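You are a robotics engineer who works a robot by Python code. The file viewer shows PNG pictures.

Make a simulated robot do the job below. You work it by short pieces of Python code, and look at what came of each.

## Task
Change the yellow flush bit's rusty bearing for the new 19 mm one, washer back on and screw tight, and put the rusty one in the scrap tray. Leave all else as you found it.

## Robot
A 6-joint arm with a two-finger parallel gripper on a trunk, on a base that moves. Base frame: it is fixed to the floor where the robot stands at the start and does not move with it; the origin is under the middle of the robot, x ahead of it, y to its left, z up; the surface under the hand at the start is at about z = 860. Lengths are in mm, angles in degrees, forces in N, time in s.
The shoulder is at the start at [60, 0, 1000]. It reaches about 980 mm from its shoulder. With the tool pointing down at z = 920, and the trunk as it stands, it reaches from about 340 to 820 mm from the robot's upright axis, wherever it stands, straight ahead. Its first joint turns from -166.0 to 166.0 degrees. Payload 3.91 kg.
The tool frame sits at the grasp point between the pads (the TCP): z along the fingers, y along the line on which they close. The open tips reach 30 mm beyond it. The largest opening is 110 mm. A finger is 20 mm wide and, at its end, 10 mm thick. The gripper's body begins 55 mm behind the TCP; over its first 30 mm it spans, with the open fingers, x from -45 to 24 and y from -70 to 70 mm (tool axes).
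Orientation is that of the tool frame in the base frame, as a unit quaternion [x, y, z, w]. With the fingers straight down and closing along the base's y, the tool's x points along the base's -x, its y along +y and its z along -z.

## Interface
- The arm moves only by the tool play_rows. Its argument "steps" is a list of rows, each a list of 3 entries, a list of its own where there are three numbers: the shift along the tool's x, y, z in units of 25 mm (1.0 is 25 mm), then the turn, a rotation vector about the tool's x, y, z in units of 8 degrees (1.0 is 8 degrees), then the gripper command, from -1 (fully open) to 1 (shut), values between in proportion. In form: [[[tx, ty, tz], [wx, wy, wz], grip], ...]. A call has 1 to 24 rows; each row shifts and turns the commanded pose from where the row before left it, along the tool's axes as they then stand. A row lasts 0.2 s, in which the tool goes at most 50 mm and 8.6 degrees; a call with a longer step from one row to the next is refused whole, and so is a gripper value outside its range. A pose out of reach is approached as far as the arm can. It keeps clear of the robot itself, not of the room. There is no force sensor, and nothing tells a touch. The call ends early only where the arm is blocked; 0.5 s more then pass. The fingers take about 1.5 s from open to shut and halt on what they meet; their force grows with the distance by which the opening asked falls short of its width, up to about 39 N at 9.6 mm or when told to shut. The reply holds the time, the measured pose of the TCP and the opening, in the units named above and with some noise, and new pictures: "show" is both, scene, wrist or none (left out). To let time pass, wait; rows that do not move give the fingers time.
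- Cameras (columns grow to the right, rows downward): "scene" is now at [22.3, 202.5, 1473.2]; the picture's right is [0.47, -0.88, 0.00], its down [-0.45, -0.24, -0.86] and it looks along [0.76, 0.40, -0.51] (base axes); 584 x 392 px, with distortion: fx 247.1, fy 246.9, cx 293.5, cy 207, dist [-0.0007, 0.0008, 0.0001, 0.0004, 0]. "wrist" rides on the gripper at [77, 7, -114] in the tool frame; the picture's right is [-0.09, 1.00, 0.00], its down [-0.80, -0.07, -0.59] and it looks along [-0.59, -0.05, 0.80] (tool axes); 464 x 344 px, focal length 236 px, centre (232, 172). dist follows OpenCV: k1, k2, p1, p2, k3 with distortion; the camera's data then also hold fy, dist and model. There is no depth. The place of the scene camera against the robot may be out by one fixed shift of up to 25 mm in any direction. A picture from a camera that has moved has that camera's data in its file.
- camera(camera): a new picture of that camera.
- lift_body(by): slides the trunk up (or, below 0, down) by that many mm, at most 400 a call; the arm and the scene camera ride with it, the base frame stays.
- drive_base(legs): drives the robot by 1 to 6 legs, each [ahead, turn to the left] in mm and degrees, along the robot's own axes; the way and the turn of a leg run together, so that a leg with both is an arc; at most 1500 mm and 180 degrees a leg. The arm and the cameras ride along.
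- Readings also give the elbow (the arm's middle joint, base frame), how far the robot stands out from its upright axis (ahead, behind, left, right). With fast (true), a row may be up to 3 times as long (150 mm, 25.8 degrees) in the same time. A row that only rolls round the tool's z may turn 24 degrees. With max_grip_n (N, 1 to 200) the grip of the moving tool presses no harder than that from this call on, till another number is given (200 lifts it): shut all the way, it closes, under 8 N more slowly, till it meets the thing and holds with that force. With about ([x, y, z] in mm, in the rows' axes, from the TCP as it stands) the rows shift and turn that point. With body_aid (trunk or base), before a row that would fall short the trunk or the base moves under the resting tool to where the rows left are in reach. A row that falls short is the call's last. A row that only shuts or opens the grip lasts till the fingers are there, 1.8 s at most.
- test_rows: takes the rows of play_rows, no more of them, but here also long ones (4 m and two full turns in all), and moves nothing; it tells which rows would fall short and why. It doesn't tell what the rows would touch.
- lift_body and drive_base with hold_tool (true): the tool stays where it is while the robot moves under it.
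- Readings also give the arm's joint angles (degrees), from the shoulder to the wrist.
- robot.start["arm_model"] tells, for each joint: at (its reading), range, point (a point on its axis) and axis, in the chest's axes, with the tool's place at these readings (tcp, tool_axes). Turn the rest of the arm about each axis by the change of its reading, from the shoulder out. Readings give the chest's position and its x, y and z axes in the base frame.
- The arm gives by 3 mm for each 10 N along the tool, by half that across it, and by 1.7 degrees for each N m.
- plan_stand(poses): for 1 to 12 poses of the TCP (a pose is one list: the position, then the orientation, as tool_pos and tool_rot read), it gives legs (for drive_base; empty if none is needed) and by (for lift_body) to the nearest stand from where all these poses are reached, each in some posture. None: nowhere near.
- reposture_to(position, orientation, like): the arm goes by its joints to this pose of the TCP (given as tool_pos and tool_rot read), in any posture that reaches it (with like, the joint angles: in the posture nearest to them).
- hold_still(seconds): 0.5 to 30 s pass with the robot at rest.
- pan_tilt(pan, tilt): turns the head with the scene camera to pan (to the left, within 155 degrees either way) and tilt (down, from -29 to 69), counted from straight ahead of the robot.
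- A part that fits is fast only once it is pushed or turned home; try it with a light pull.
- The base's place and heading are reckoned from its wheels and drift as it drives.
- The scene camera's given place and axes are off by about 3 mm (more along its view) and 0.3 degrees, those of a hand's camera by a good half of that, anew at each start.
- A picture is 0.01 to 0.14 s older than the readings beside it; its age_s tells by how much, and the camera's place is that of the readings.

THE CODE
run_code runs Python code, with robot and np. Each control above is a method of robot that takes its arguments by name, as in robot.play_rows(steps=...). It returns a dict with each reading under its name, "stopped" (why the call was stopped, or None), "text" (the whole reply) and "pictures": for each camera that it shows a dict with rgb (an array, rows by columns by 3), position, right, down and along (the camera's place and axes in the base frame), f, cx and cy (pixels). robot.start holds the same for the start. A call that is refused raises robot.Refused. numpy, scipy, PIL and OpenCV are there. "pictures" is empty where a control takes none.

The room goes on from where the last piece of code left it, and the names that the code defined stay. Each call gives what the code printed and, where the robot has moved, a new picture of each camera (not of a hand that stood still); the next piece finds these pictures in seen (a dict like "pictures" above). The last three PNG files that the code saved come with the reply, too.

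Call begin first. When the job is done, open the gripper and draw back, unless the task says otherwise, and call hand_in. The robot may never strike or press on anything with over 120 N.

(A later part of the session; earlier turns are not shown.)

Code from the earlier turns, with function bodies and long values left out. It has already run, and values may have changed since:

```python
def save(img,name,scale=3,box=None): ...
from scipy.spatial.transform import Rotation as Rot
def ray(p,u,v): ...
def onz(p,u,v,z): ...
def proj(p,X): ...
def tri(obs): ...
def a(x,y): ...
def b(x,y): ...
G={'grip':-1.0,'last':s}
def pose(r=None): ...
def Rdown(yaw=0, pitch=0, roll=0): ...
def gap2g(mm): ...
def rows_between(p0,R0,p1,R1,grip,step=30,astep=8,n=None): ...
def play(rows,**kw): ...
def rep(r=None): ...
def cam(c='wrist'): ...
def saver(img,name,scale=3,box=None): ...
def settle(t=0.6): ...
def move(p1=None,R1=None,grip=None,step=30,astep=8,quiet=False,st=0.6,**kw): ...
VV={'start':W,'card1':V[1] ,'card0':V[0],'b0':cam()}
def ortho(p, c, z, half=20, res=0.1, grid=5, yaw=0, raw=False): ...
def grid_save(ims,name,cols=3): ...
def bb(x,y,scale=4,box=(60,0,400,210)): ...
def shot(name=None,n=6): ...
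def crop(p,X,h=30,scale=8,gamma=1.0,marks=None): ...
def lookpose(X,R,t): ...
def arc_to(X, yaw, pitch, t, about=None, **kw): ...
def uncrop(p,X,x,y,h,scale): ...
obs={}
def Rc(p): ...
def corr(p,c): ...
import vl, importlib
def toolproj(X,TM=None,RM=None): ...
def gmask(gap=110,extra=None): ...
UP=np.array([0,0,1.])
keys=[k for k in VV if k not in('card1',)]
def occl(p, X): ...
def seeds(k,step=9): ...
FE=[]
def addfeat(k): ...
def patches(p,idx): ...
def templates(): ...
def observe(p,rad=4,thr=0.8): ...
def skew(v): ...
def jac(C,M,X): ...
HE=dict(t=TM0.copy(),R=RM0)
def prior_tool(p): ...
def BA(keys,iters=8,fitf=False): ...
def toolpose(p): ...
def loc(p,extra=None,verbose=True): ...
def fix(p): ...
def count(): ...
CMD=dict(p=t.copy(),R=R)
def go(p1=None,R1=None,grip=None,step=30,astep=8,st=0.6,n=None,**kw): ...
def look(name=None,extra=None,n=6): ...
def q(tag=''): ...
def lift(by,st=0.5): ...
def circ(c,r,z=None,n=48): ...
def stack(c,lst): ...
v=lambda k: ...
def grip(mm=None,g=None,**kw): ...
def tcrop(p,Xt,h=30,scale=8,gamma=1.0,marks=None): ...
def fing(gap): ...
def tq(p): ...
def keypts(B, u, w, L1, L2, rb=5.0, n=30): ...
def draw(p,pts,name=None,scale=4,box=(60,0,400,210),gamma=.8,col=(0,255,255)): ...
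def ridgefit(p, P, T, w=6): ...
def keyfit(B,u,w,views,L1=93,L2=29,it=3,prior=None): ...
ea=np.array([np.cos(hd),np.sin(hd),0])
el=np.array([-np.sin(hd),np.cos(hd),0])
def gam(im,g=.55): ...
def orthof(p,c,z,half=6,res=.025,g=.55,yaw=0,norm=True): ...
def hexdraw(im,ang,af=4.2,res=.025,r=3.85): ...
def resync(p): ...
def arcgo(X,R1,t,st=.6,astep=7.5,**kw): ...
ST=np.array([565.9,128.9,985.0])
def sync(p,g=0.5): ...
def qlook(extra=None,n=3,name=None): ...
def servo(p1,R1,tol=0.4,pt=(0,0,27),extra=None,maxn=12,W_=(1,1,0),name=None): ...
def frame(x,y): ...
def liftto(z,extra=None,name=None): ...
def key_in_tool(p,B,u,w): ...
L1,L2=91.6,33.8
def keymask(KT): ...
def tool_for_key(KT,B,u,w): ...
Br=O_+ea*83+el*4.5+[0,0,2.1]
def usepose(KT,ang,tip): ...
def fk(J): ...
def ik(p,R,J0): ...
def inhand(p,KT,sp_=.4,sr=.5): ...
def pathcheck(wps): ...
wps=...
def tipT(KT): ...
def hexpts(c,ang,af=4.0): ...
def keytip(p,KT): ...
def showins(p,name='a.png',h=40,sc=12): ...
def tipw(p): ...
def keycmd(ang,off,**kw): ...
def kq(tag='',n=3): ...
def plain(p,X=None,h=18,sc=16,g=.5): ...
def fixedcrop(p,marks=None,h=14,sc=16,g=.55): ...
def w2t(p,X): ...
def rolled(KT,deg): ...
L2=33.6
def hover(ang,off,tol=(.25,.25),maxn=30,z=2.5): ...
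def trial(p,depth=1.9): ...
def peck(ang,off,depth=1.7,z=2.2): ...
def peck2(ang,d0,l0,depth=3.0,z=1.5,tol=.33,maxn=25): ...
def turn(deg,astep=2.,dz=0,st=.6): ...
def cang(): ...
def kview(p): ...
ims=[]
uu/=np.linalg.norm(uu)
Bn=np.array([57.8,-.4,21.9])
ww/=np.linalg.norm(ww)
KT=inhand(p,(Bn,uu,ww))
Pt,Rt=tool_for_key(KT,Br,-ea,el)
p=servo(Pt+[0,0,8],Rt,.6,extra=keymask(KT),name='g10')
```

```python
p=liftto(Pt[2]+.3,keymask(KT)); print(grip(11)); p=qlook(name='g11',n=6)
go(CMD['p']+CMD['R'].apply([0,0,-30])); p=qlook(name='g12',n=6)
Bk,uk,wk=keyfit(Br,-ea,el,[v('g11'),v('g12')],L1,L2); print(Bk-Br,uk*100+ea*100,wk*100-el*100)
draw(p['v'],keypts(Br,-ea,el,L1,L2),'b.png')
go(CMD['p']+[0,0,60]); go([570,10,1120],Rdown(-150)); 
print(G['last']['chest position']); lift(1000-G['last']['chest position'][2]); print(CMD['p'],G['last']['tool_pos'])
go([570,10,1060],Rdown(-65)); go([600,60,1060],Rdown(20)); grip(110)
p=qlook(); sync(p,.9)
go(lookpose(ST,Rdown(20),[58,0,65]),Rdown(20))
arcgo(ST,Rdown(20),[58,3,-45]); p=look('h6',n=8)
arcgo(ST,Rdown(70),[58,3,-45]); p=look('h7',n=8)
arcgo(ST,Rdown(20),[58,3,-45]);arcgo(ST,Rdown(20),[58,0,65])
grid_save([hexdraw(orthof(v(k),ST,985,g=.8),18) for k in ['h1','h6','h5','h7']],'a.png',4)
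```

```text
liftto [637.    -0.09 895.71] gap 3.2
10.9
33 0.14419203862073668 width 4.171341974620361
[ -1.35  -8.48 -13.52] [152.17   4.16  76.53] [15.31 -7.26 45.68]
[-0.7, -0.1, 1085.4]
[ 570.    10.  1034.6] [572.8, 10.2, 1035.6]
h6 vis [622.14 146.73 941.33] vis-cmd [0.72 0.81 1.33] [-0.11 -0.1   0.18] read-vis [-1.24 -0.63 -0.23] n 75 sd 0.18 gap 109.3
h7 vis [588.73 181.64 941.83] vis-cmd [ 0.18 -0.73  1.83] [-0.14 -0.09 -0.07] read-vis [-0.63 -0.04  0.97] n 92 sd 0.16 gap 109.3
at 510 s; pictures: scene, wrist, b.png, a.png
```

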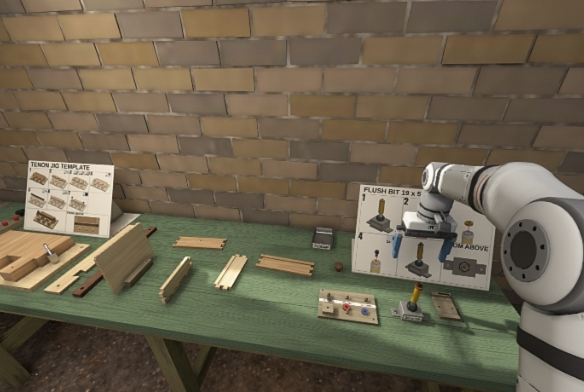

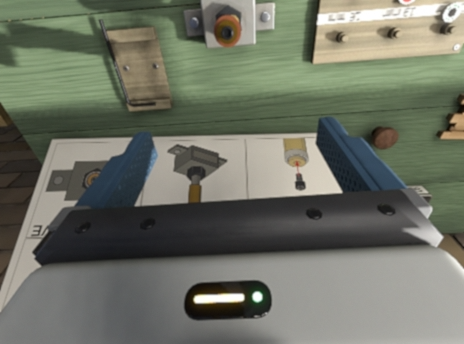

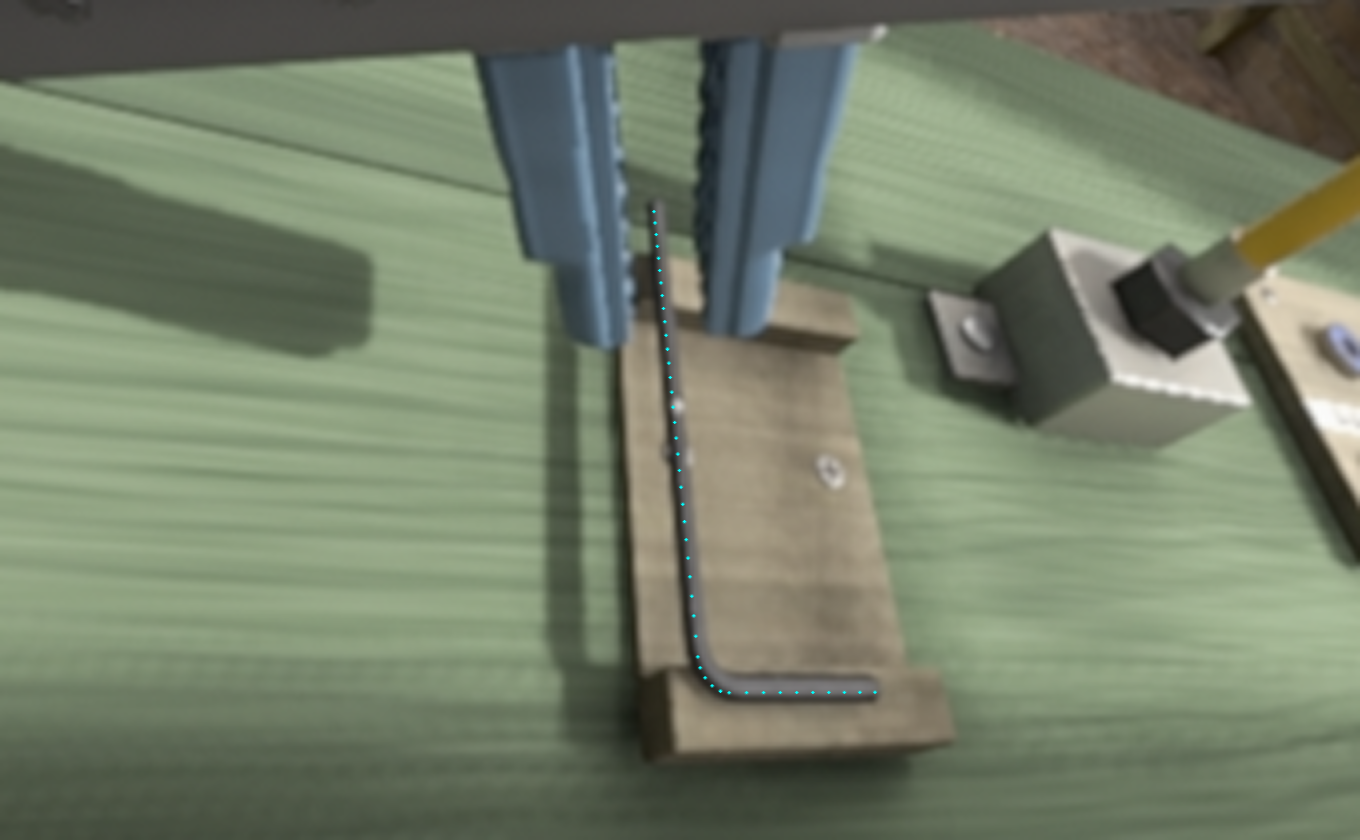

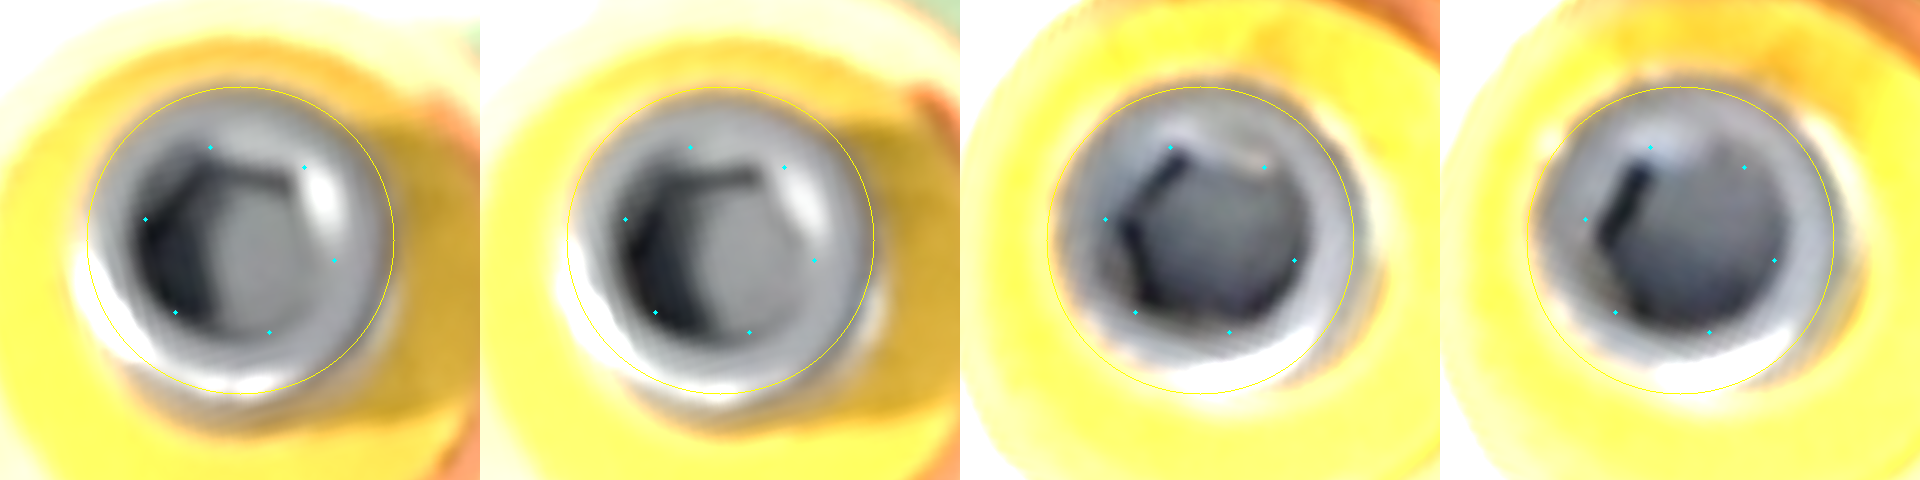

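```python
R=Rdown(20); grip(0)
def tcp_for(X,R,t=(0,-.3,29.5)): return np.array(X)-R.apply(t)
p=servo(tcp_for(ST+[0,0,2.5],R),R,.6)
z0=p['vp'][2]; zc=z0
for i in range(5):
    d=-1.0 if i else -(z0-985-30.8)
    lift(d); zc+=d; p=qlook(); print('cmd',round(zc-985,2),'vis',(p['vp']-ST).round(2),p['nobs'])
lift(6)
```

```text
servo 6 e [-0.34 -0.13 -0.28] [-0.05  0.11  0.04] n 153 sd 0.19 J [-14.4, 20.6, 0.0, 96.9, -0.1, 62.6, -5.6] gap 0.0 t 520.0
cmd 30.8 vis [-0.22  0.22 30.47] 153
cmd 29.8 vis [-0.23  0.21 30.51] 154
cmd 28.8 vis [-0.16  0.2  30.52] 152
cmd 27.8 vis [-0.22  0.2  30.52] 144
cmd 26.8 vis [-0.4   0.34 30.47] 159
at 527 s; pictures: scene, wrist
```

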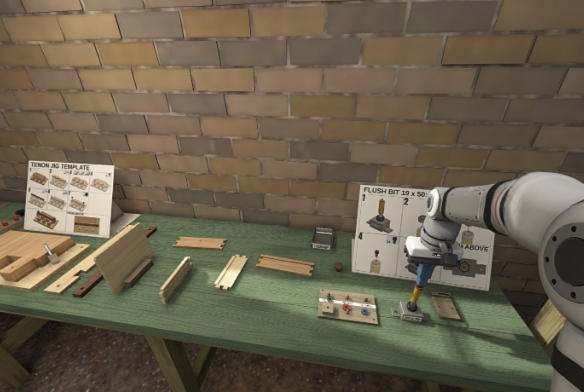

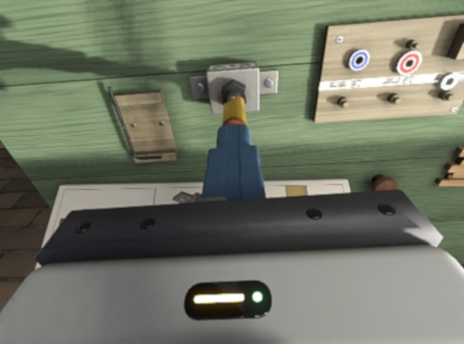

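```python
HE['t']=HE['t']+[0,.33,-.3]; p=qlook(); CMD['p']=p['vp'].copy()
def yawnow(R=None):
    x=(R or CMD['R']).apply([-1,0,0]); return np.degrees(np.arctan2(x[1],x[0]))
G['yaw']=20.
def rollto(yaw,astep=20,dz=0,st=.6,**kw):
    d=yaw-G['yaw']; n=max(1,int(np.ceil(abs(d)/astep))); R1=Rot.from_euler('z',d,degrees=True)*CMD['R']
    r=play([[[0,0,-dz/n/25],[0,0,-d/n/8],G['grip']]]*n,**kw)
    CMD['R']=CMD['R']*Rot.from_euler('z',-d,degrees=True); CMD['p']=CMD['p']+[0,0,dz]; G['yaw']=yaw
    if st: settle(st)
    return r
def vq(tag='',X=None,extra=None,n=3,name=None):
    p=qlook(extra,n,name); X=ST if X is None else X; tip=p['vp']+p['vR'].apply([0,0,30])
    print(tag,'tip',tip-X,'yaw',round(yawnow(p['vR']),1),'tilt',np.degrees(p['vR'].apply([0,0,1])[:2]),'gap',p['gap'],'n',p['nobs'],'J7',p['J'][-1],'t',G['last']['t']); p['tip']=tip; return p
def tipservo(X,yaw,tol=.4,extra=None,maxn=20,t=(0,0,30),name=None):
    R=Rdown(yaw); Pu=np.array(X)-R.apply(t)
    for i in range(maxn):
        go(Pu+0.02*np.random.randn(3),R,st=.5); p=qlook(extra,2,name); e=p['vp']+p['vR'].apply(t)-X
        if np.linalg.norm(e[:2])<tol: break
        CMD['p']=CMD['p']+e*(.8 if np.linalg.norm(e)>2 else max(.25,1/(i+1.5)))
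        CMD['R']=Rot.from_rotvec(.25*(p['vR']*R.inv()).as_rotvec())*CMD['R']
    G['yaw']=yaw; p['e']=e; print('tipservo',i+1,'e',e,'n',p['nobs'],'sd',p['sd'].max().round(2)); return p
def lift_from(p,dz,st=.5):
    CMD['p']=p['vp'].copy(); return lift(dz,st)
grip(16); rollto(-140)
p=tipservo(ST+[0,0,1],-140,.35)
lift_from(p,-4.2-1-p['e'][2]); p=vq('down',name='s0')
print(grip(0)); p=vq('shut',name='s1')
grid_save([tcrop(VV[k],[0,0,28],30,8,.6) for k in('s0','s1')],'a.png',2)
```

```text
tipservo 8 e [-0.21  0.02 -0.  ] n 90 sd 0.26
down tip [-0.04  0.14 -4.52] yaw -140.1 tilt [-0.17 -0.15] gap 16.0 n 96 J7 154.6 t 539.7
6.7
shut tip [ 0.29  0.02 -4.79] yaw -139.7 tilt [-0.24 -0.15] gap 6.7 n 91 J7 154.1 t 541.2
at 541 s; pictures: scene, wrist, a.png
```

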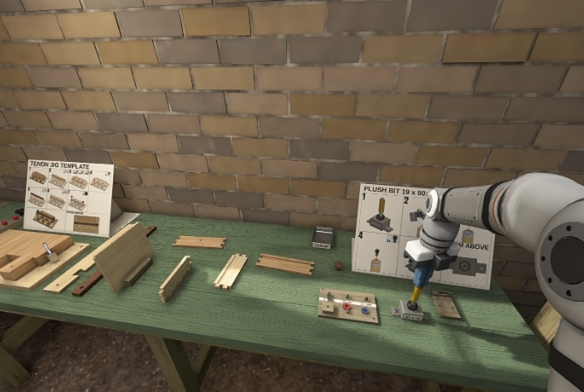

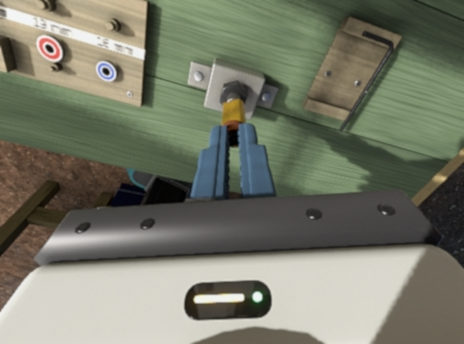

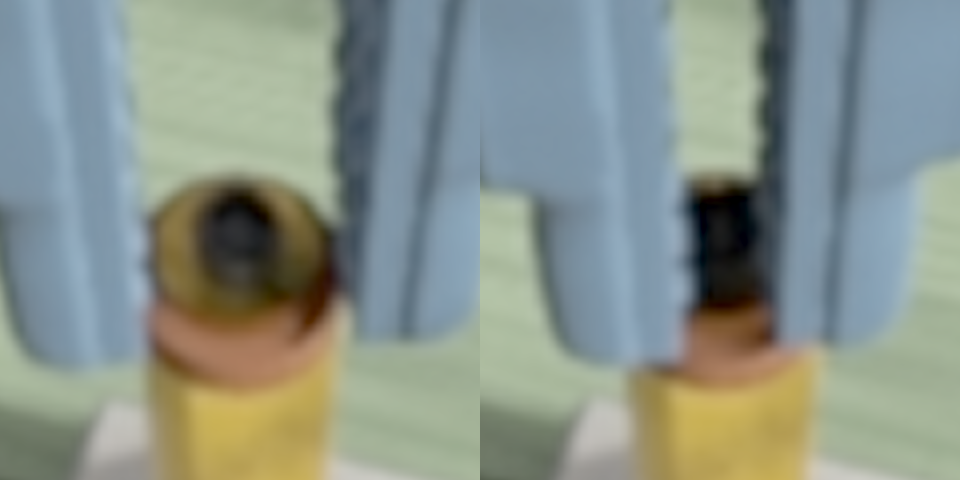

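```python
CMD['p']=tcp_for(ST+[0,0,-4.4],CMD['R'],(0,0,30))
for y in (-50,70,180):
    rollto(y,15,dz=.3); p=vq(str(y))
print(G['last']['text'])
```

```text
-50 tip [ 0.02  0.15 -4.78] yaw -49.9 tilt [0.3  0.31] gap 6.7 n 102 J7 63.9 t 543.4
70 tip [ 0.14  0.09 -4.21] yaw 70.2 tilt [0.2  0.13] gap 6.7 n 149 J7 -55.9 t 546.5
180 tip [-0.03  0.29 -3.98] yaw -179.9 tilt [-0.36  0.05] gap 6.7 n 109 J7 -165.9 t 549.1
t: 549.1
tool_pos: [566.7, 128.9, 1011.9]
tool_rot: [1.0, 0.001, -0.003, -0.001]
finger_gap: 6.7
joint angles: [-14.2, 21.0, 0.0, 96.6, 0.2, 62.7, -165.9]
elbow: [234.7, 44.6, 1356.8]
trunk travel left (down, up): [-420.0, 190.0]
robot x, y, heading: [-0.8, -3.7, -0.1]
stands out: [671.0, 260.0, 277.0, 263.0]
chest position: [0.4, -1.1, 994.7]
chest axes: [[1.0, 0.0, -0.0004], [0.0, 1.0, -0.0001], [0.0004, 0.0001, 1.0]]
head pan, tilt: [28.0, 30.4]
at 549 s; pictures: scene, wrist
```

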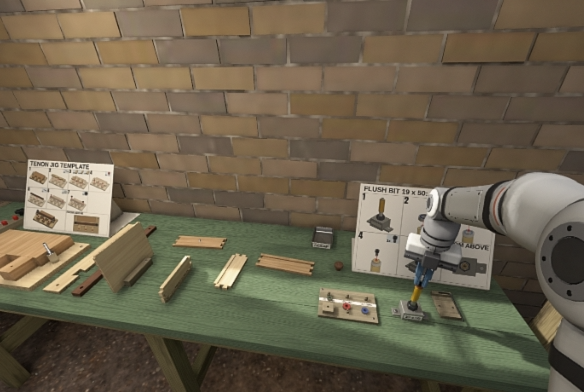

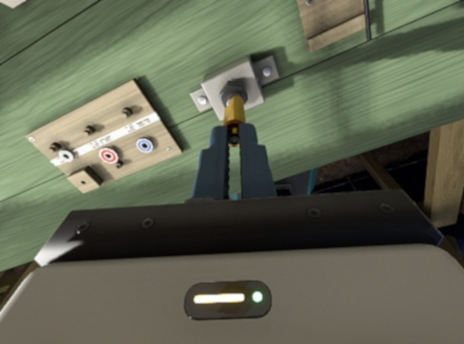

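```python
lift(1.5); p=vq('pull'); lift(-1.5); print(grip(22))
lift_from(qlook(),12); rollto(20)
def sideview(name,yaw=20,pitch=42,t=(45,0,0)):
    arcgo(ST,Rdown(yaw,pitch),t); return look(name,n=8)
grip(70); go(lookpose(ST,Rdown(20),[50,0,50]),Rdown(20))
arcgo(ST,Rdown(20),[58,3,-45]); p=look('h8',n=8)
arcgo(ST,Rdown(20),[50,0,0])
p=sideview('sv1')
def stackmarks(dz): return stack(ST,[(3.85,985-.3+dz),(3.85,980+dz),(6.9,980),(9.3,977.5)])
grid_save([hexdraw(orthof(v('h8'),ST,985.8,g=.8),55),crop(v('r20_45'),ST,20,12,.6,stackmarks(0)),crop(v('sv1'),ST,20,12,.6,stackmarks(0))],'a.png',3)
```

```text
pull tip [-0.09  0.32 -3.93] yaw -179.9 tilt [-0.39  0.02] gap 6.7 n 109 J7 -165.9 t 550.1
21.8
h8 vis [623.65 145.62 941.65] vis-cmd [ 2.22 -0.29  1.65] [-0.11 -0.18  0.37] read-vis [ 0.05 -0.42  0.65] n 66 sd 0.16 gap 69.7
sv1 vis [ 599.43  141.84 1016.7 ] vis-cmd [2.11 1.5  1.59] [ 0.22 -0.18  0.34] read-vis [-0.23  0.36 -0.9 ] n 72 sd 0.26 gap 69.7
at 566 s; pictures: scene, wrist, a.png
```

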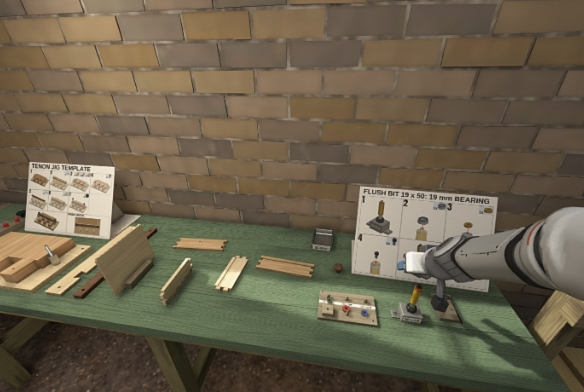

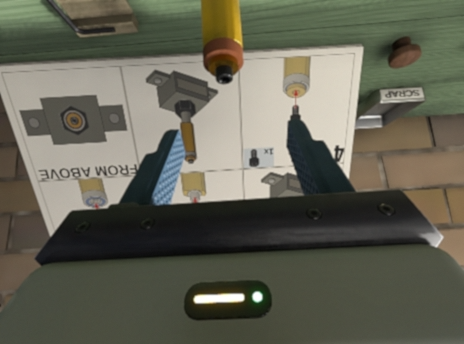

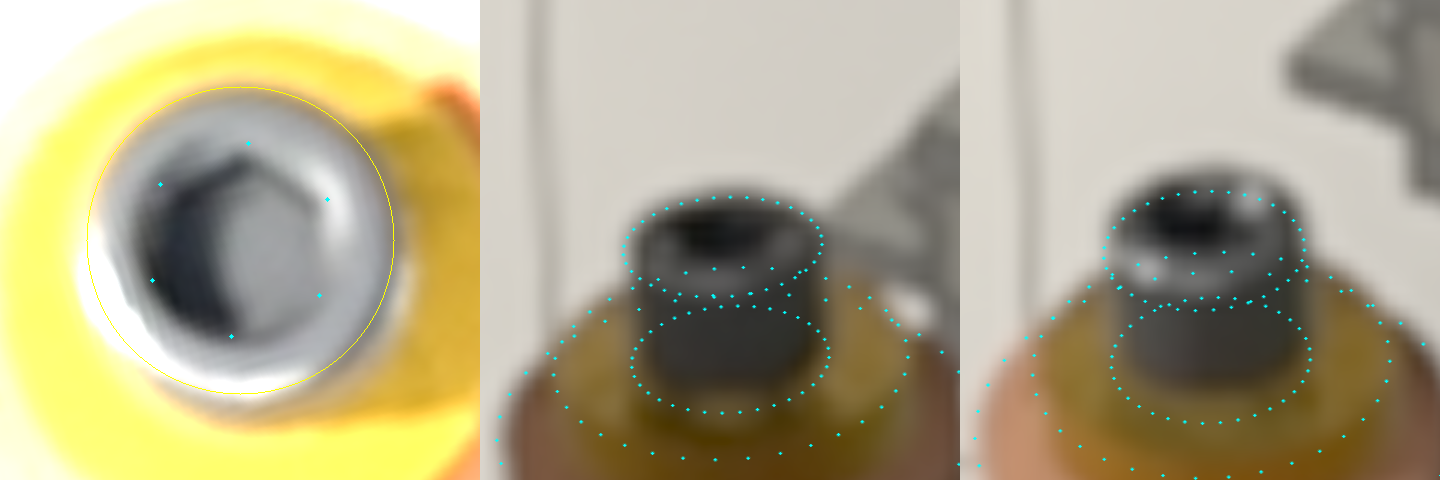

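```python
TURN=[396.]   # degrees out from the tight angle as found
def rise(): return sum(TURN)/360*0.8
arcgo(ST,Rdown(20),[30,0,60]); G['yaw']=20; grip(17)
p=qlook(); sync(p,.9)
go(tcp_for(ST+[0,0,8],Rdown(20),(0,0,30)),Rdown(20))
def stroke_out():
    rollto(-140,24,st=0)
    X=ST+[0,0,-4.3+rise()]
    p=tipservo(X,-140,.6); CMD['p']=CMD['p']+p['e']*.5
    if abs(p['e'][2])>.5: lift_from(p,-p['e'][2])
    g=grip(0); p0=vq('  shut')
    CMD['p']=p0['vp'].copy()
    rollto(180,18,dz=.71); p1=vq('  turned'); TURN.append(320)
    lift(1.8); p2=vq('  pull'); free=p2['tip'][2]-p1['tip'][2]>1.1
    print('stroke',len(TURN),'rise',round(rise(),2),'free',free)
    if free: return True
    lift(-1.8); grip(17); CMD['p']=p1['vp'].copy(); return False
for i in range(3):
    if stroke_out(): break
p=qlook(n=6); save(p['rgb'],'a.png',6,(190,100,280,180))
```

```text
tipservo 4 e [-0.23 -0.08  0.24] n 92 sd 0.25
  shut tip [-0.07 -0.05 -3.46] yaw -140.1 tilt [-0.08 -0.05] gap 7.2 n 97 J7 154.4 t 579.4
  turned tip [-0.38  0.3  -2.83] yaw -179.5 tilt [-0.17  0.12] gap 6.9 n 109 J7 -166.3 t 584.1
  pull tip [-0.47  0.33 -2.77] yaw -179.5 tilt [-0.19  0.18] gap 6.9 n 108 J7 -166.4 t 585.1
stroke 2 rise 1.59 free False
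tipservo 3 e [-0.23 -0.28  0.15] n 93 sd 0.25
  shut tip [-0.3  -0.   -2.85] yaw -140.0 tilt [0.05 0.04] gap 7.1 n 98 J7 154.2 t 595.4
  turned tip [-0.26  0.27 -2.13] yaw -179.7 tilt [-0.1   0.46] gap 7.0 n 111 J7 -166.5 t 600.0
  pull tip [-0.24  0.24 -2.16] yaw -179.7 tilt [-0.19  0.49] gap 7.0 n 108 J7 -166.6 t 601.0
stroke 3 rise 2.3 free False
tipservo 2 e [-0.01 -0.53  0.73] n 91 sd 0.25
  shut tip [ 0.09  0.1  -2.18] yaw -140.1 tilt [-0.11  0.37] gap 7.0 n 95 J7 154.0 t 611.4
  turned tip [-0.08  0.28 -1.51] yaw -179.7 tilt [-0.16  0.17] gap 6.8 n 110 J7 -166.2 t 616.0
  pull tip [-0.12  0.26 -1.47] yaw -179.7 tilt [-0.16  0.17] gap 6.8 n 112 J7 -166.2 t 617.0
stroke 4 rise 3.01 free False
at 620 s; pictures: scene, wrist, a.png
```

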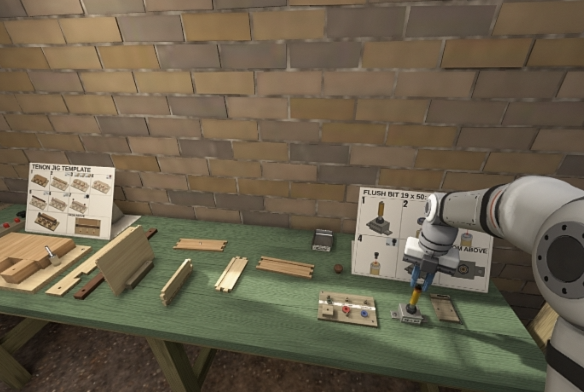

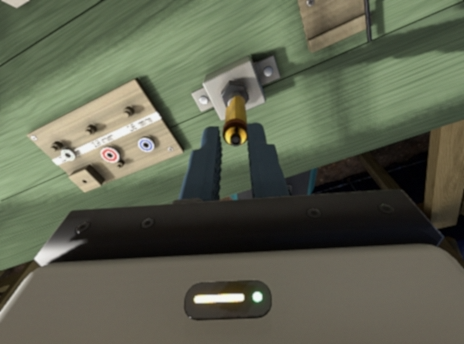

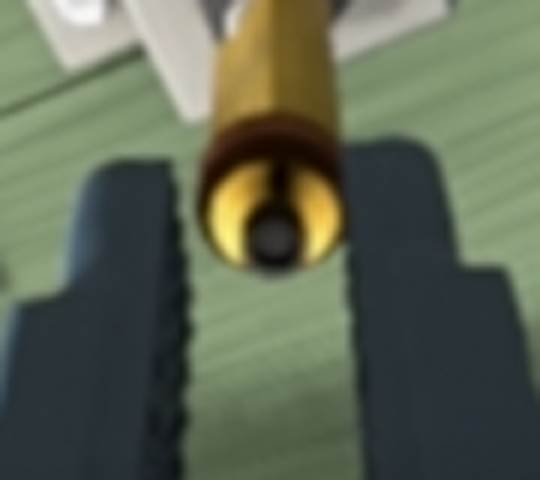

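```python
for i in range(3):
    free=stroke_out()
    if free: break
p=qlook(n=6); save(p['rgb'],'a.png',6,(190,100,280,180))
```

```text
tipservo 4 e [ 0.31 -0.35 -0.25] n 88 sd 0.25
  shut tip [-0.03  0.13 -1.89] yaw -139.9 tilt [-0.04  0.2 ] gap 6.6 n 97 J7 154.0 t 628.4
  turned tip [-0.16  0.15 -1.23] yaw 180.0 tilt [-0.11 -0.22] gap 6.6 n 109 J7 -165.5 t 633.0
  pull tip [-0.13  0.18 -1.22] yaw 179.9 tilt [-0.21 -0.28] gap 6.6 n 110 J7 -165.4 t 634.0
stroke 5 rise 3.72 free False
tipservo 1 e [-0.26  0.28  0.41] n 89 sd 0.26
  shut tip [-0.02  0.12 -0.49] yaw -139.9 tilt [0.18 0.07] gap 6.6 n 93 J7 154.2 t 642.5
  turned tip [ 0.16  0.13 -0.15] yaw 179.9 tilt [-0.19 -0.12] gap 6.7 n 110 J7 -165.6 t 647.1
  pull tip [0.31 0.18 0.56] yaw 179.9 tilt [-0.26 -0.13] gap 6.7 n 108 J7 -165.6 t 648.1
stroke 6 rise 4.44 free False
tipservo 2 e [ 0.   -0.46 -0.98] n 90 sd 0.26
  shut tip [-0.56 -0.72  0.6 ] yaw -140.1 tilt [-0.06 -0.05] gap 7.3 n 94 J7 154.3 t 658.8
  turned tip [-1.46  0.18  0.51] yaw 179.9 tilt [-0.26 -0.1 ] gap 7.3 n 110 J7 -165.6 t 663.4
  pull tip [-1.55  0.2   2.11] yaw 180.0 tilt [-0.17 -0.09] gap 7.3 n 109 J7 -165.7 t 664.7
stroke 7 rise 5.15 free True
at 665 s; pictures: scene, wrist, a.png
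```

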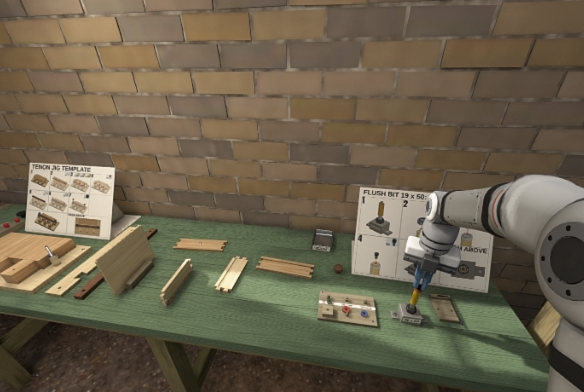

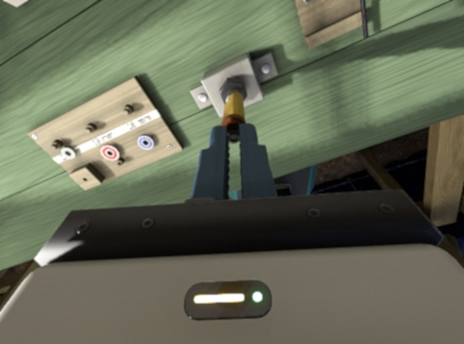

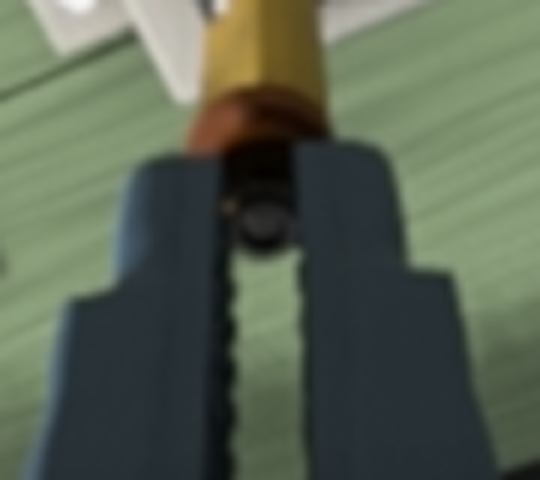

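```python
lift(3); pa=vq(n=6); lift(15); pb=vq(n=8,name='sc0')
rollto(20,15); pc=vq(n=8,name='sc1')
grid_save([tcrop(p,[0,0,34],30,10,.55) for p in(pa,pb,pc)],'a.png',3)
```

```text
tip [-1.61 -0.07  4.81] yaw 179.9 tilt [-0.17 -0.03] gap 7.3 n 109 J7 -165.6 t 666.0
 tip [-1.65 -0.1  20.07] yaw 179.9 tilt [-0.24 -0.1 ] gap 7.3 n 112 J7 -165.6 t 667.4
 tip [-0.5   0.56 19.23] yaw 20.3 tilt [0.15 0.07] gap 7.3 n 156 J7 -5.9 t 670.7
at 671 s; pictures: scene, wrist, a.png
```

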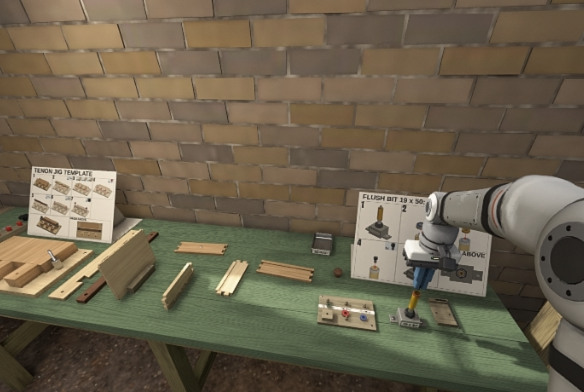

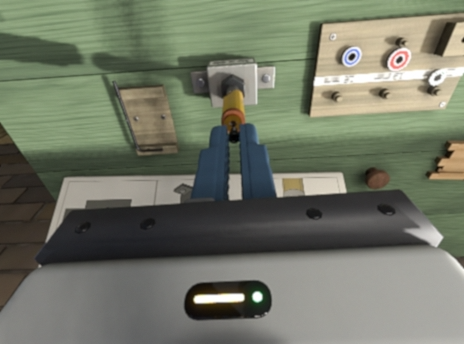

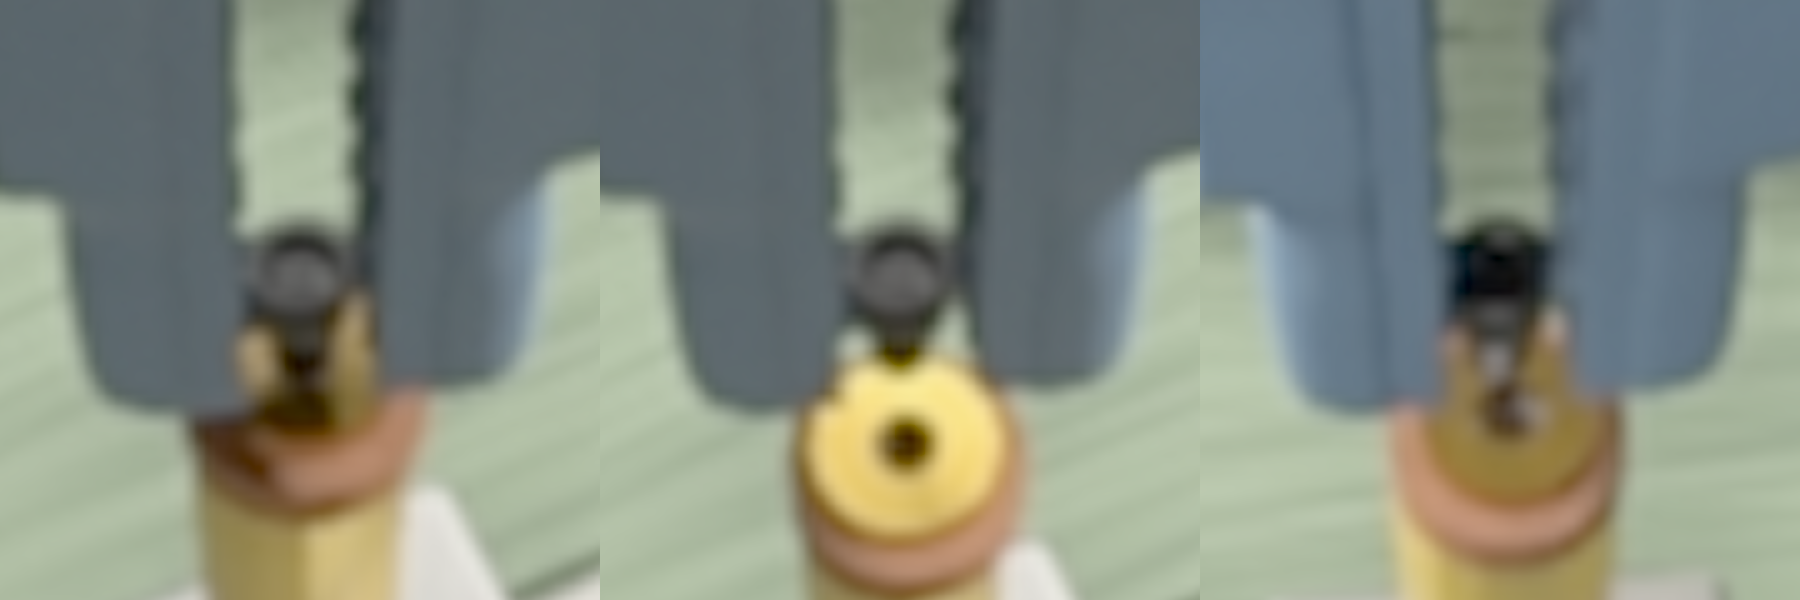

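```python
SCM=[np.array([[x,y,z] for x in(-6,6) for y in(-6,6) for z in(22,42)])]
BL=np.array([461.7,339.6,882.]); 
go(CMD['p']+[0,0,25]); go([500,290,1050],Rdown(20))
c_=np.array([470,318,882.]); bn=[]
go(lookpose(c_,Rdown(20),[45,0,90]),Rdown(20)); p=qlook(SCM); sync(p,.9)
for i,(yaw,pitch,t) in enumerate([(20,0,[45,0,52]),(-30,0,[45,0,52]),(-30,30,[40,0,35]),(20,35,[40,0,35]),(75,25,[40,0,40]),(75,0,[45,0,52]),(20,0,[35,0,70])]):
    arcgo(c_,Rdown(yaw,pitch),t); p=look(f'p{i}',SCM); p['extra']=SCM; bn.append(f'p{i}')
G['yaw']=20
grid_save([draw(v(k),[BL],box=(110,0,350,150),scale=2.5) for k in bn[:6]],'a.png',3)
```

```text
p0 vis [512.66 332.48 934.72] vis-cmd [ 0.38 -0.91  0.72] [ 0.1  -0.23 -0.12] read-vis [-0.66 -0.88  0.28] n 43 sd 0.24 gap 7.2
p1 vis [507.94 294.93 936.97] vis-cmd [-1.04 -0.57  2.97] [-0.14 -0.02 -0.01] read-vis [-0.54  0.47 -0.37] n 19 sd 0.26 gap 7.2
p2 vis [485.65 308.34 934.6 ] vis-cmd [ 0.81 -1.09  2.29] [ 0.14  0.06 -0.05] read-vis [-0.55  0.06  0.7 ] n 29 sd 0.26 gap 7.2
p3 vis [482.14 321.8  935.02] vis-cmd [ 0.22 -0.54  1.4 ] [ 0.03  0.08 -0.01] read-vis [ 0.06 -0.3   0.58] n 44 sd 0.26 gap 7.2
p4 vis [475.16 336.39 936.43] vis-cmd [ 0.15 -0.3   1.28] [ 0.15 -0.12 -0.22] read-vis [0.54 0.31 0.07] n 21 sd 0.26 gap 7.2
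p5 vis [482.39 361.06 935.85] vis-cmd [ 0.74 -0.4   1.85] [ 0.14 -0.15 -0.14] read-vis [ 0.71 -0.26  0.35] n 25 sd 0.27 gap 7.2
p6 vis [503.25 330.31 953.77] vis-cmd [0.36 0.33 1.77] [-0.06 -0.18 -0.12] read-vis [-0.05 -0.61  0.93] n 52 sd 0.23 gap 7.2
at 691 s; pictures: scene, wrist, a.png
```

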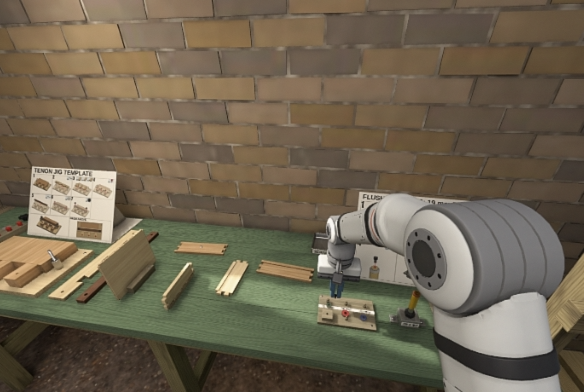

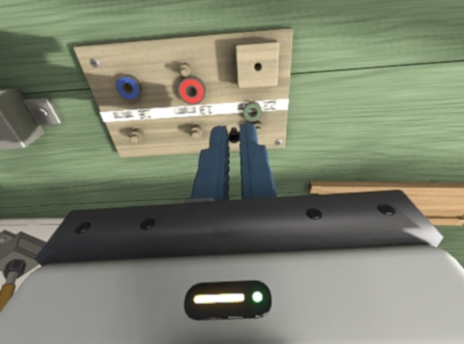

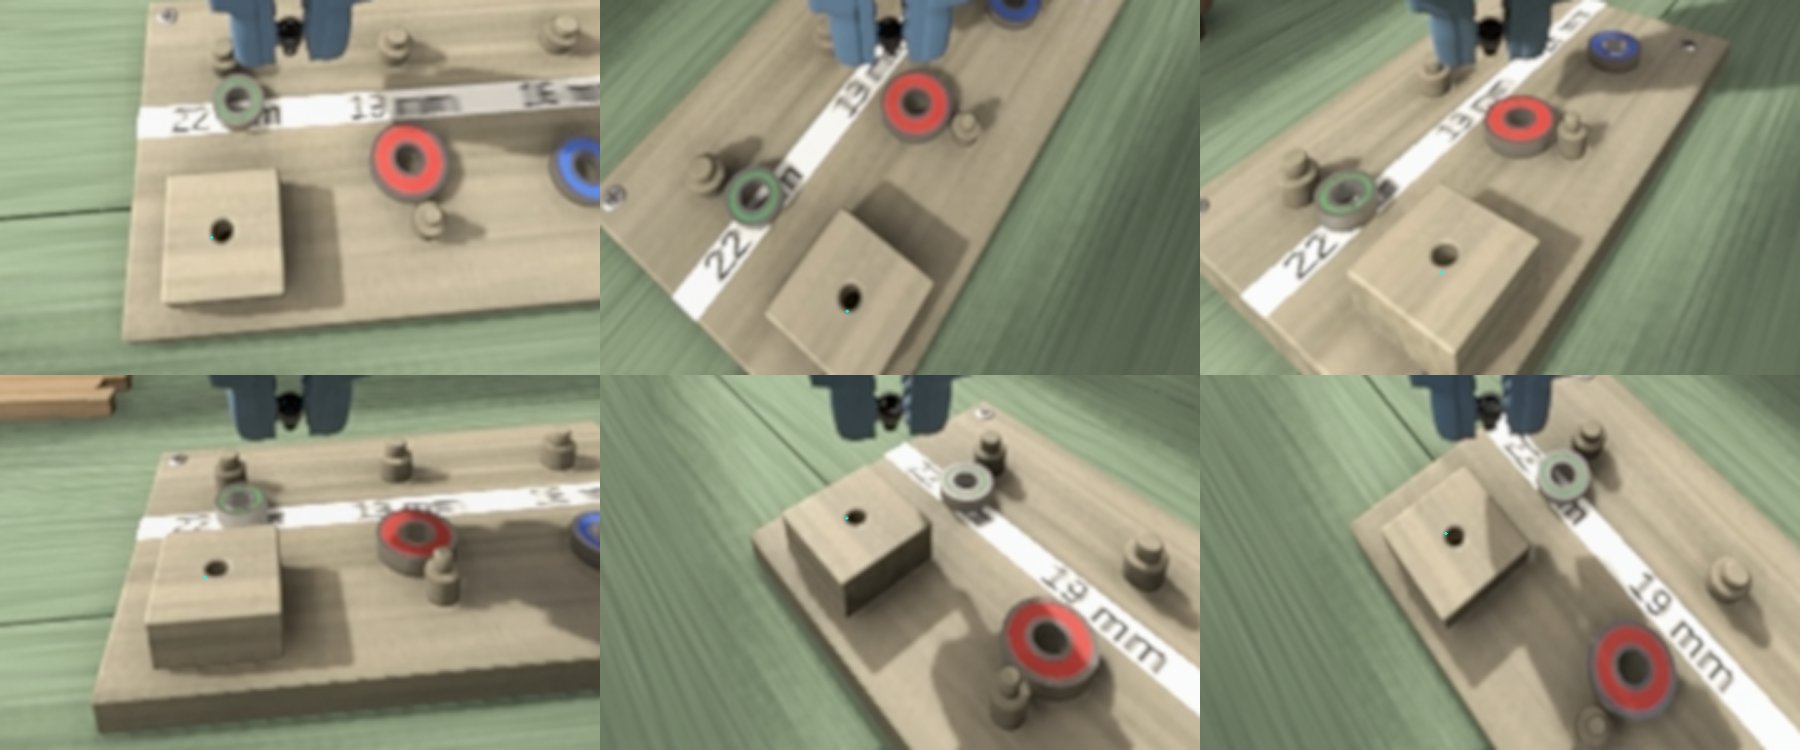

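```python
HEman=dict(HE); oldC={k:VV[k]['C'].copy() for k in keys}; X_old,_=tri([(v(k),*obs[k]) for k in obs])
def addfeat2(k,zs=(860,864,869.5,876,885)):
    p=VV[k]; c=seeds(k,8); D=np.c_[(c-[232,172])/vl.F,np.ones(len(c))]@p['M'].T
    for d in D:
        if d[2]>-0.3: continue
        X=p['C']+d*(869.5-p['C'][2])/d[2]; a_,l_=(X-[485.3,203.9,0])@ea,(X-[485.3,203.9,0])@el
        if not(-2<a_<86 and -2<l_<162): X=p['C']+d*(860-p['C'][2])/d[2]
        Y=p['C']+d*(884-p['C'][2])/d[2]
        if max(abs((Y-BL)@ea),abs((Y-BL)@el))<16: X=Y
        dist=np.linalg.norm(X-p['C'])
        if dist>260 or not(445<X@[.94,.342,0]<700) or X@el>290: continue
        if any(np.linalg.norm(f['X']-X)<6 and f.get('n',9)>=3 for f in FE): continue
        sz=max(dist,170)/vl.F*18; FE.append(dict(X=X,N=UP,ref=k,sz=sz,grid=vl.grid(np.zeros(3),UP,sz)[0].reshape(-1,3)))
n0=len(FE)
for k in ['p0','p5','p1','p6','p3']: addfeat2(k)
print(n0,len(FE))
newk=bn+['h0','h1','h2','h3','h4','h5','h6','h7','g0','g5','g6','g12','k4','e0','e6','u0','sv1','sc0','sc1','s0']
keys=keys+newk
templates(); OB={k:observe(VV[k],2,.83) for k in keys}; BA(keys)
templates(); OB={k:observe(VV[k],1,.85) for k in keys}; BA(keys); templates(); count()
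for k in keys: fix(VV[k])
X_new,e=tri([(v(k),*obs[k]) for k in obs]); print('shift',X_new-X_old, {k:len(OB[k][0]) for k in bn}); print('manual',HEman['t'])
```

```text
642 793
median chi 0.775912340897161 HE [  77.06    5.44 -113.49] [-0.12 -0.04 -0.07] F 235.89970061722178
median chi 0.7052753507568761 HE [  76.99    5.48 -113.45] [-0.11 -0.05 -0.06] F 235.89950022591577
shift [0.06 0.21 0.11] {'p0': 150, 'p1': 109, 'p2': 77, 'p3': 109, 'p4': 42, 'p5': 67, 'p6': 144}
manual [  77.24    5.68 -113.6 ]
at 691 s; pictures: none, as the robot has not moved
```

```python
fc=HEman['R'].inv().apply(np.array([0,0,30])-HEman['t']); HE['t']=np.array([0,0,30])-HE['R'].apply(fc); print(HE['t'])
ST=ST+(X_new-X_old); print(ST)
def pk(i,x,y): return (v(bn[i]),*bb(x%600,y%375,2.5,(110,0,350,150)))
BL,e=tri([pk(0,221,231),pk(1,849,298),pk(2,1443,255),pk(3,215,568),pk(4,856,516),pk(5,1454,536)]);print(BL,e)
PG,e=tri([pk(0,429,213),pk(1,967,120),pk(2,1571,117),pk(3,442,553),pk(4,1011,674)]);print(PG,e)
BB,e=tri([(v('b0'),*bb(868,532)),(v('b1'),*bb(1128,760)),pk(2,1614,46),(v('p6'),127.5,87)]);print(BB,e)
ims=[crop(v(k),BL,16,12,.8,circ(BL,2.6,n=16)) for k in bn[:5]]+[crop(v(k),PG-[0,0,6],16,12,.8,stack(PG,[(1.8,PG[2]),(3.5,PG[2]-5),(3.5,870)])[::2]) for k in bn[:5]]
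def scmodel(c,ax=np.array([0,0,1.]),Ls=7.0):
    R=Rot.align_vectors([ax],[[0,0,1]])[0]
    return np.array(c)+R.apply(np.vstack([circ([0,0,0],3.8,-5,20),circ([0,0,0],3.8,0,20)[[0,1,2,3,4,16,17,18,19]],circ([0,0,0],2,Ls,12)]))
ims+=[tcrop(VV[k],[0,0,32],16,12,.5,scmodel([0,0,31.2])) for k in ['sc0','p0','p2','p3','p4']]
grid_save(ims,'a.png',5)
```

```text
[  77.27    5.47 -113.59]
[565.96 129.11 985.11]
[463.44 337.25 883.86] [[-0.2, 0.3], [0.1, 0.3], [-0.1, -0.1], [-0.1, -0.1], [0.5, -0.0], [-0.1, 0.3]]
[481.62 285.57 882.43] [[-1.0, -0.1], [0.4, -0.0], [0.2, 0.2], [0.3, -0.3], [0.7, 0.0]]
[506.71 242.74 875.4 ] [[-0.0, -0.3], [-0.1, -0.4], [-0.3, 0.1], [0.3, 0.7]]
at 691 s; pictures: a.png
```

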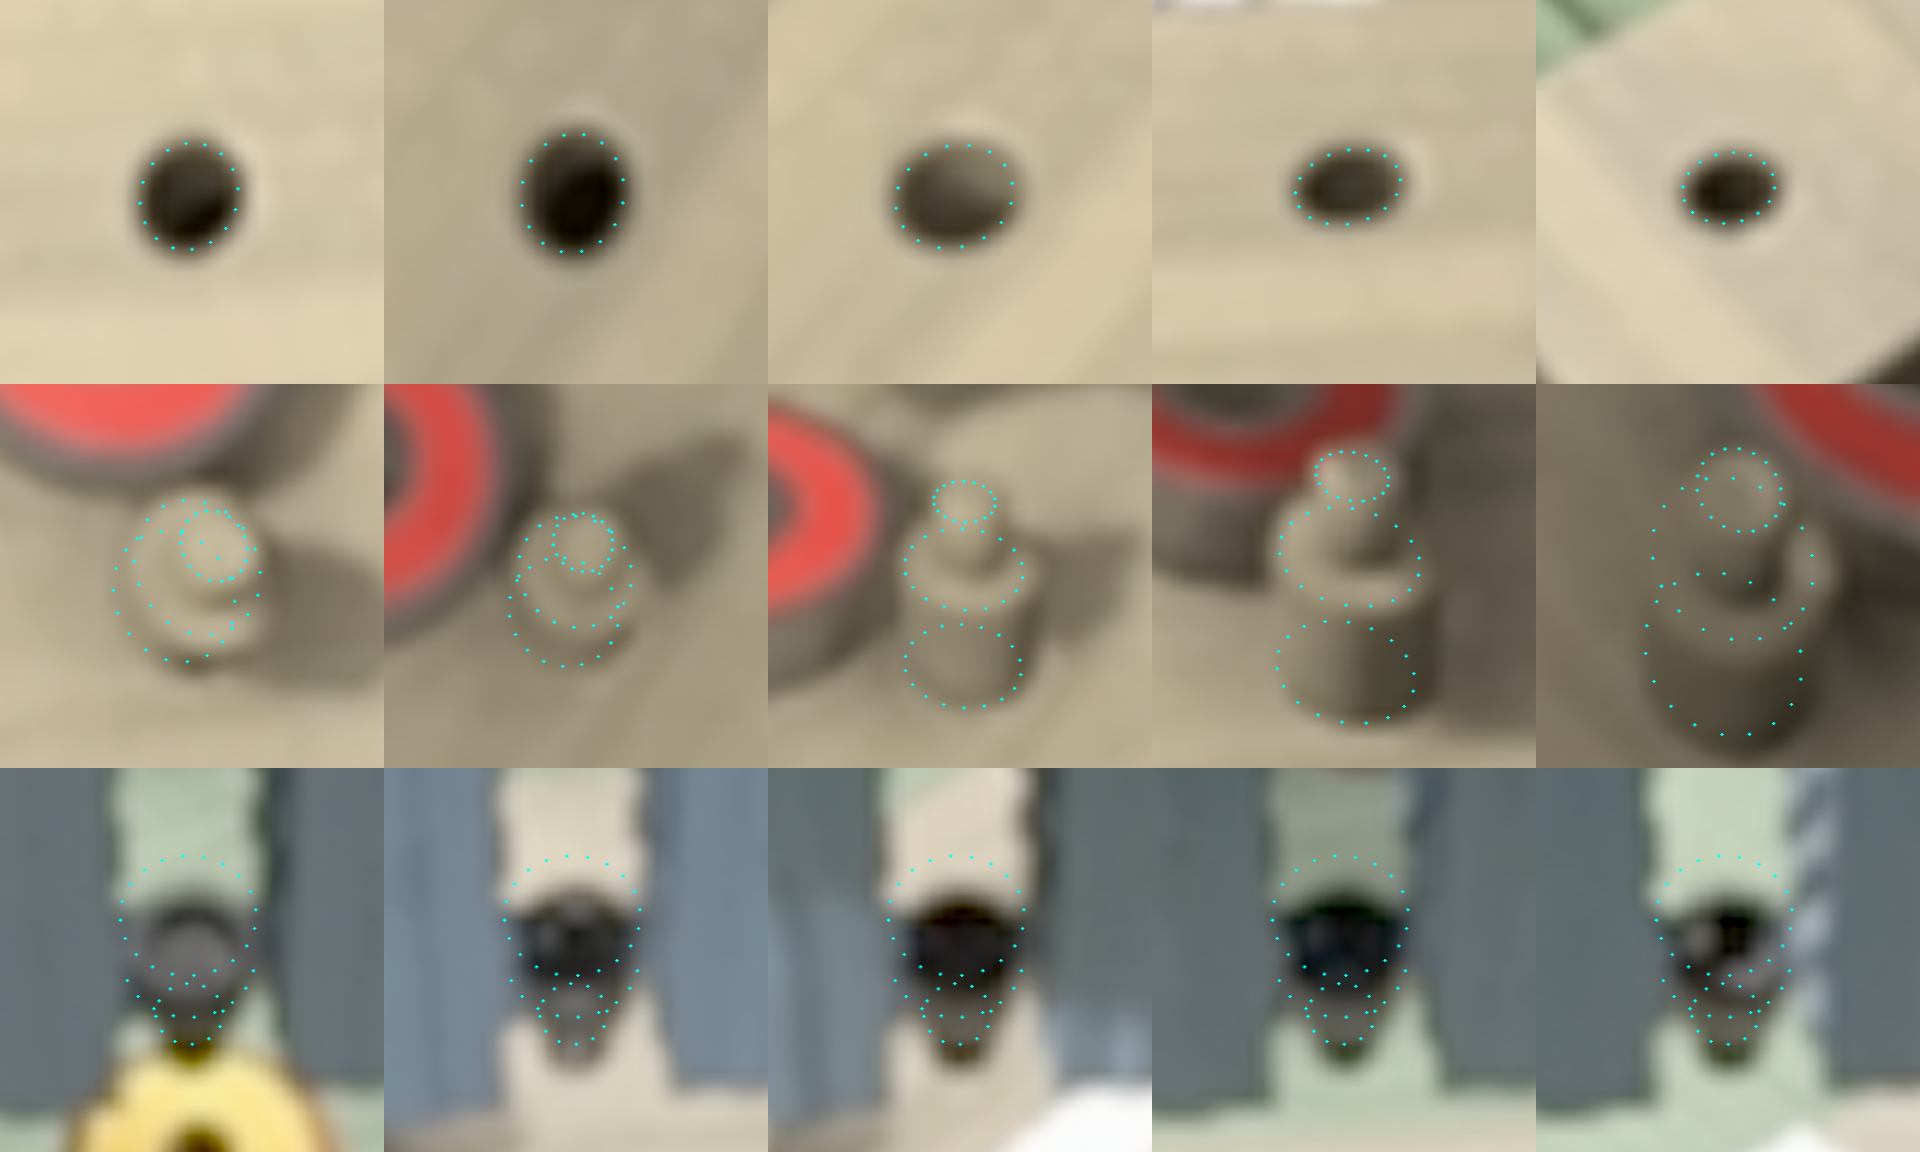

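```python
TS=np.array([1.6,0,39.1])
go(tcp_for(BL+[0,0,15],Rdown(20),TS),Rdown(20)); p=qlook(SCM); sync(p,.9)
p=tipservo(BL+[0,0,2.5],20,.35,SCM,t=TS)
ims=[crop(p['v'],BL,20,12,.6,circ(BL,2.85,n=16))]
zc=2.5+p['e'][2]; CMD['p']=p['vp'].copy()
for z in (-1.5,-4.5,-7.0):
    lift(z-zc); zc=z; p=qlook(SCM,4); t_=p['vp']+p['vR'].apply(TS)-BL; print(z,t_,p['gap']); ims.append(crop(p['v'],BL,20,12,.6,circ(BL,2.85,n=16)))
    if t_[2]-z>.9: break
grid_save(ims,'a.png',4)
```

```text
tipservo 6 e [-0.05 -0.24 -0.73] n 50 sd 0.22
-1.5 [ 0.07 -0.22 -1.55] 7.2
-4.5 [ 0.33 -0.29 -4.76] 7.2
-7.0 [ 0.45 -0.24 -6.98] 7.2
at 702 s; pictures: scene, wrist, a.png
```

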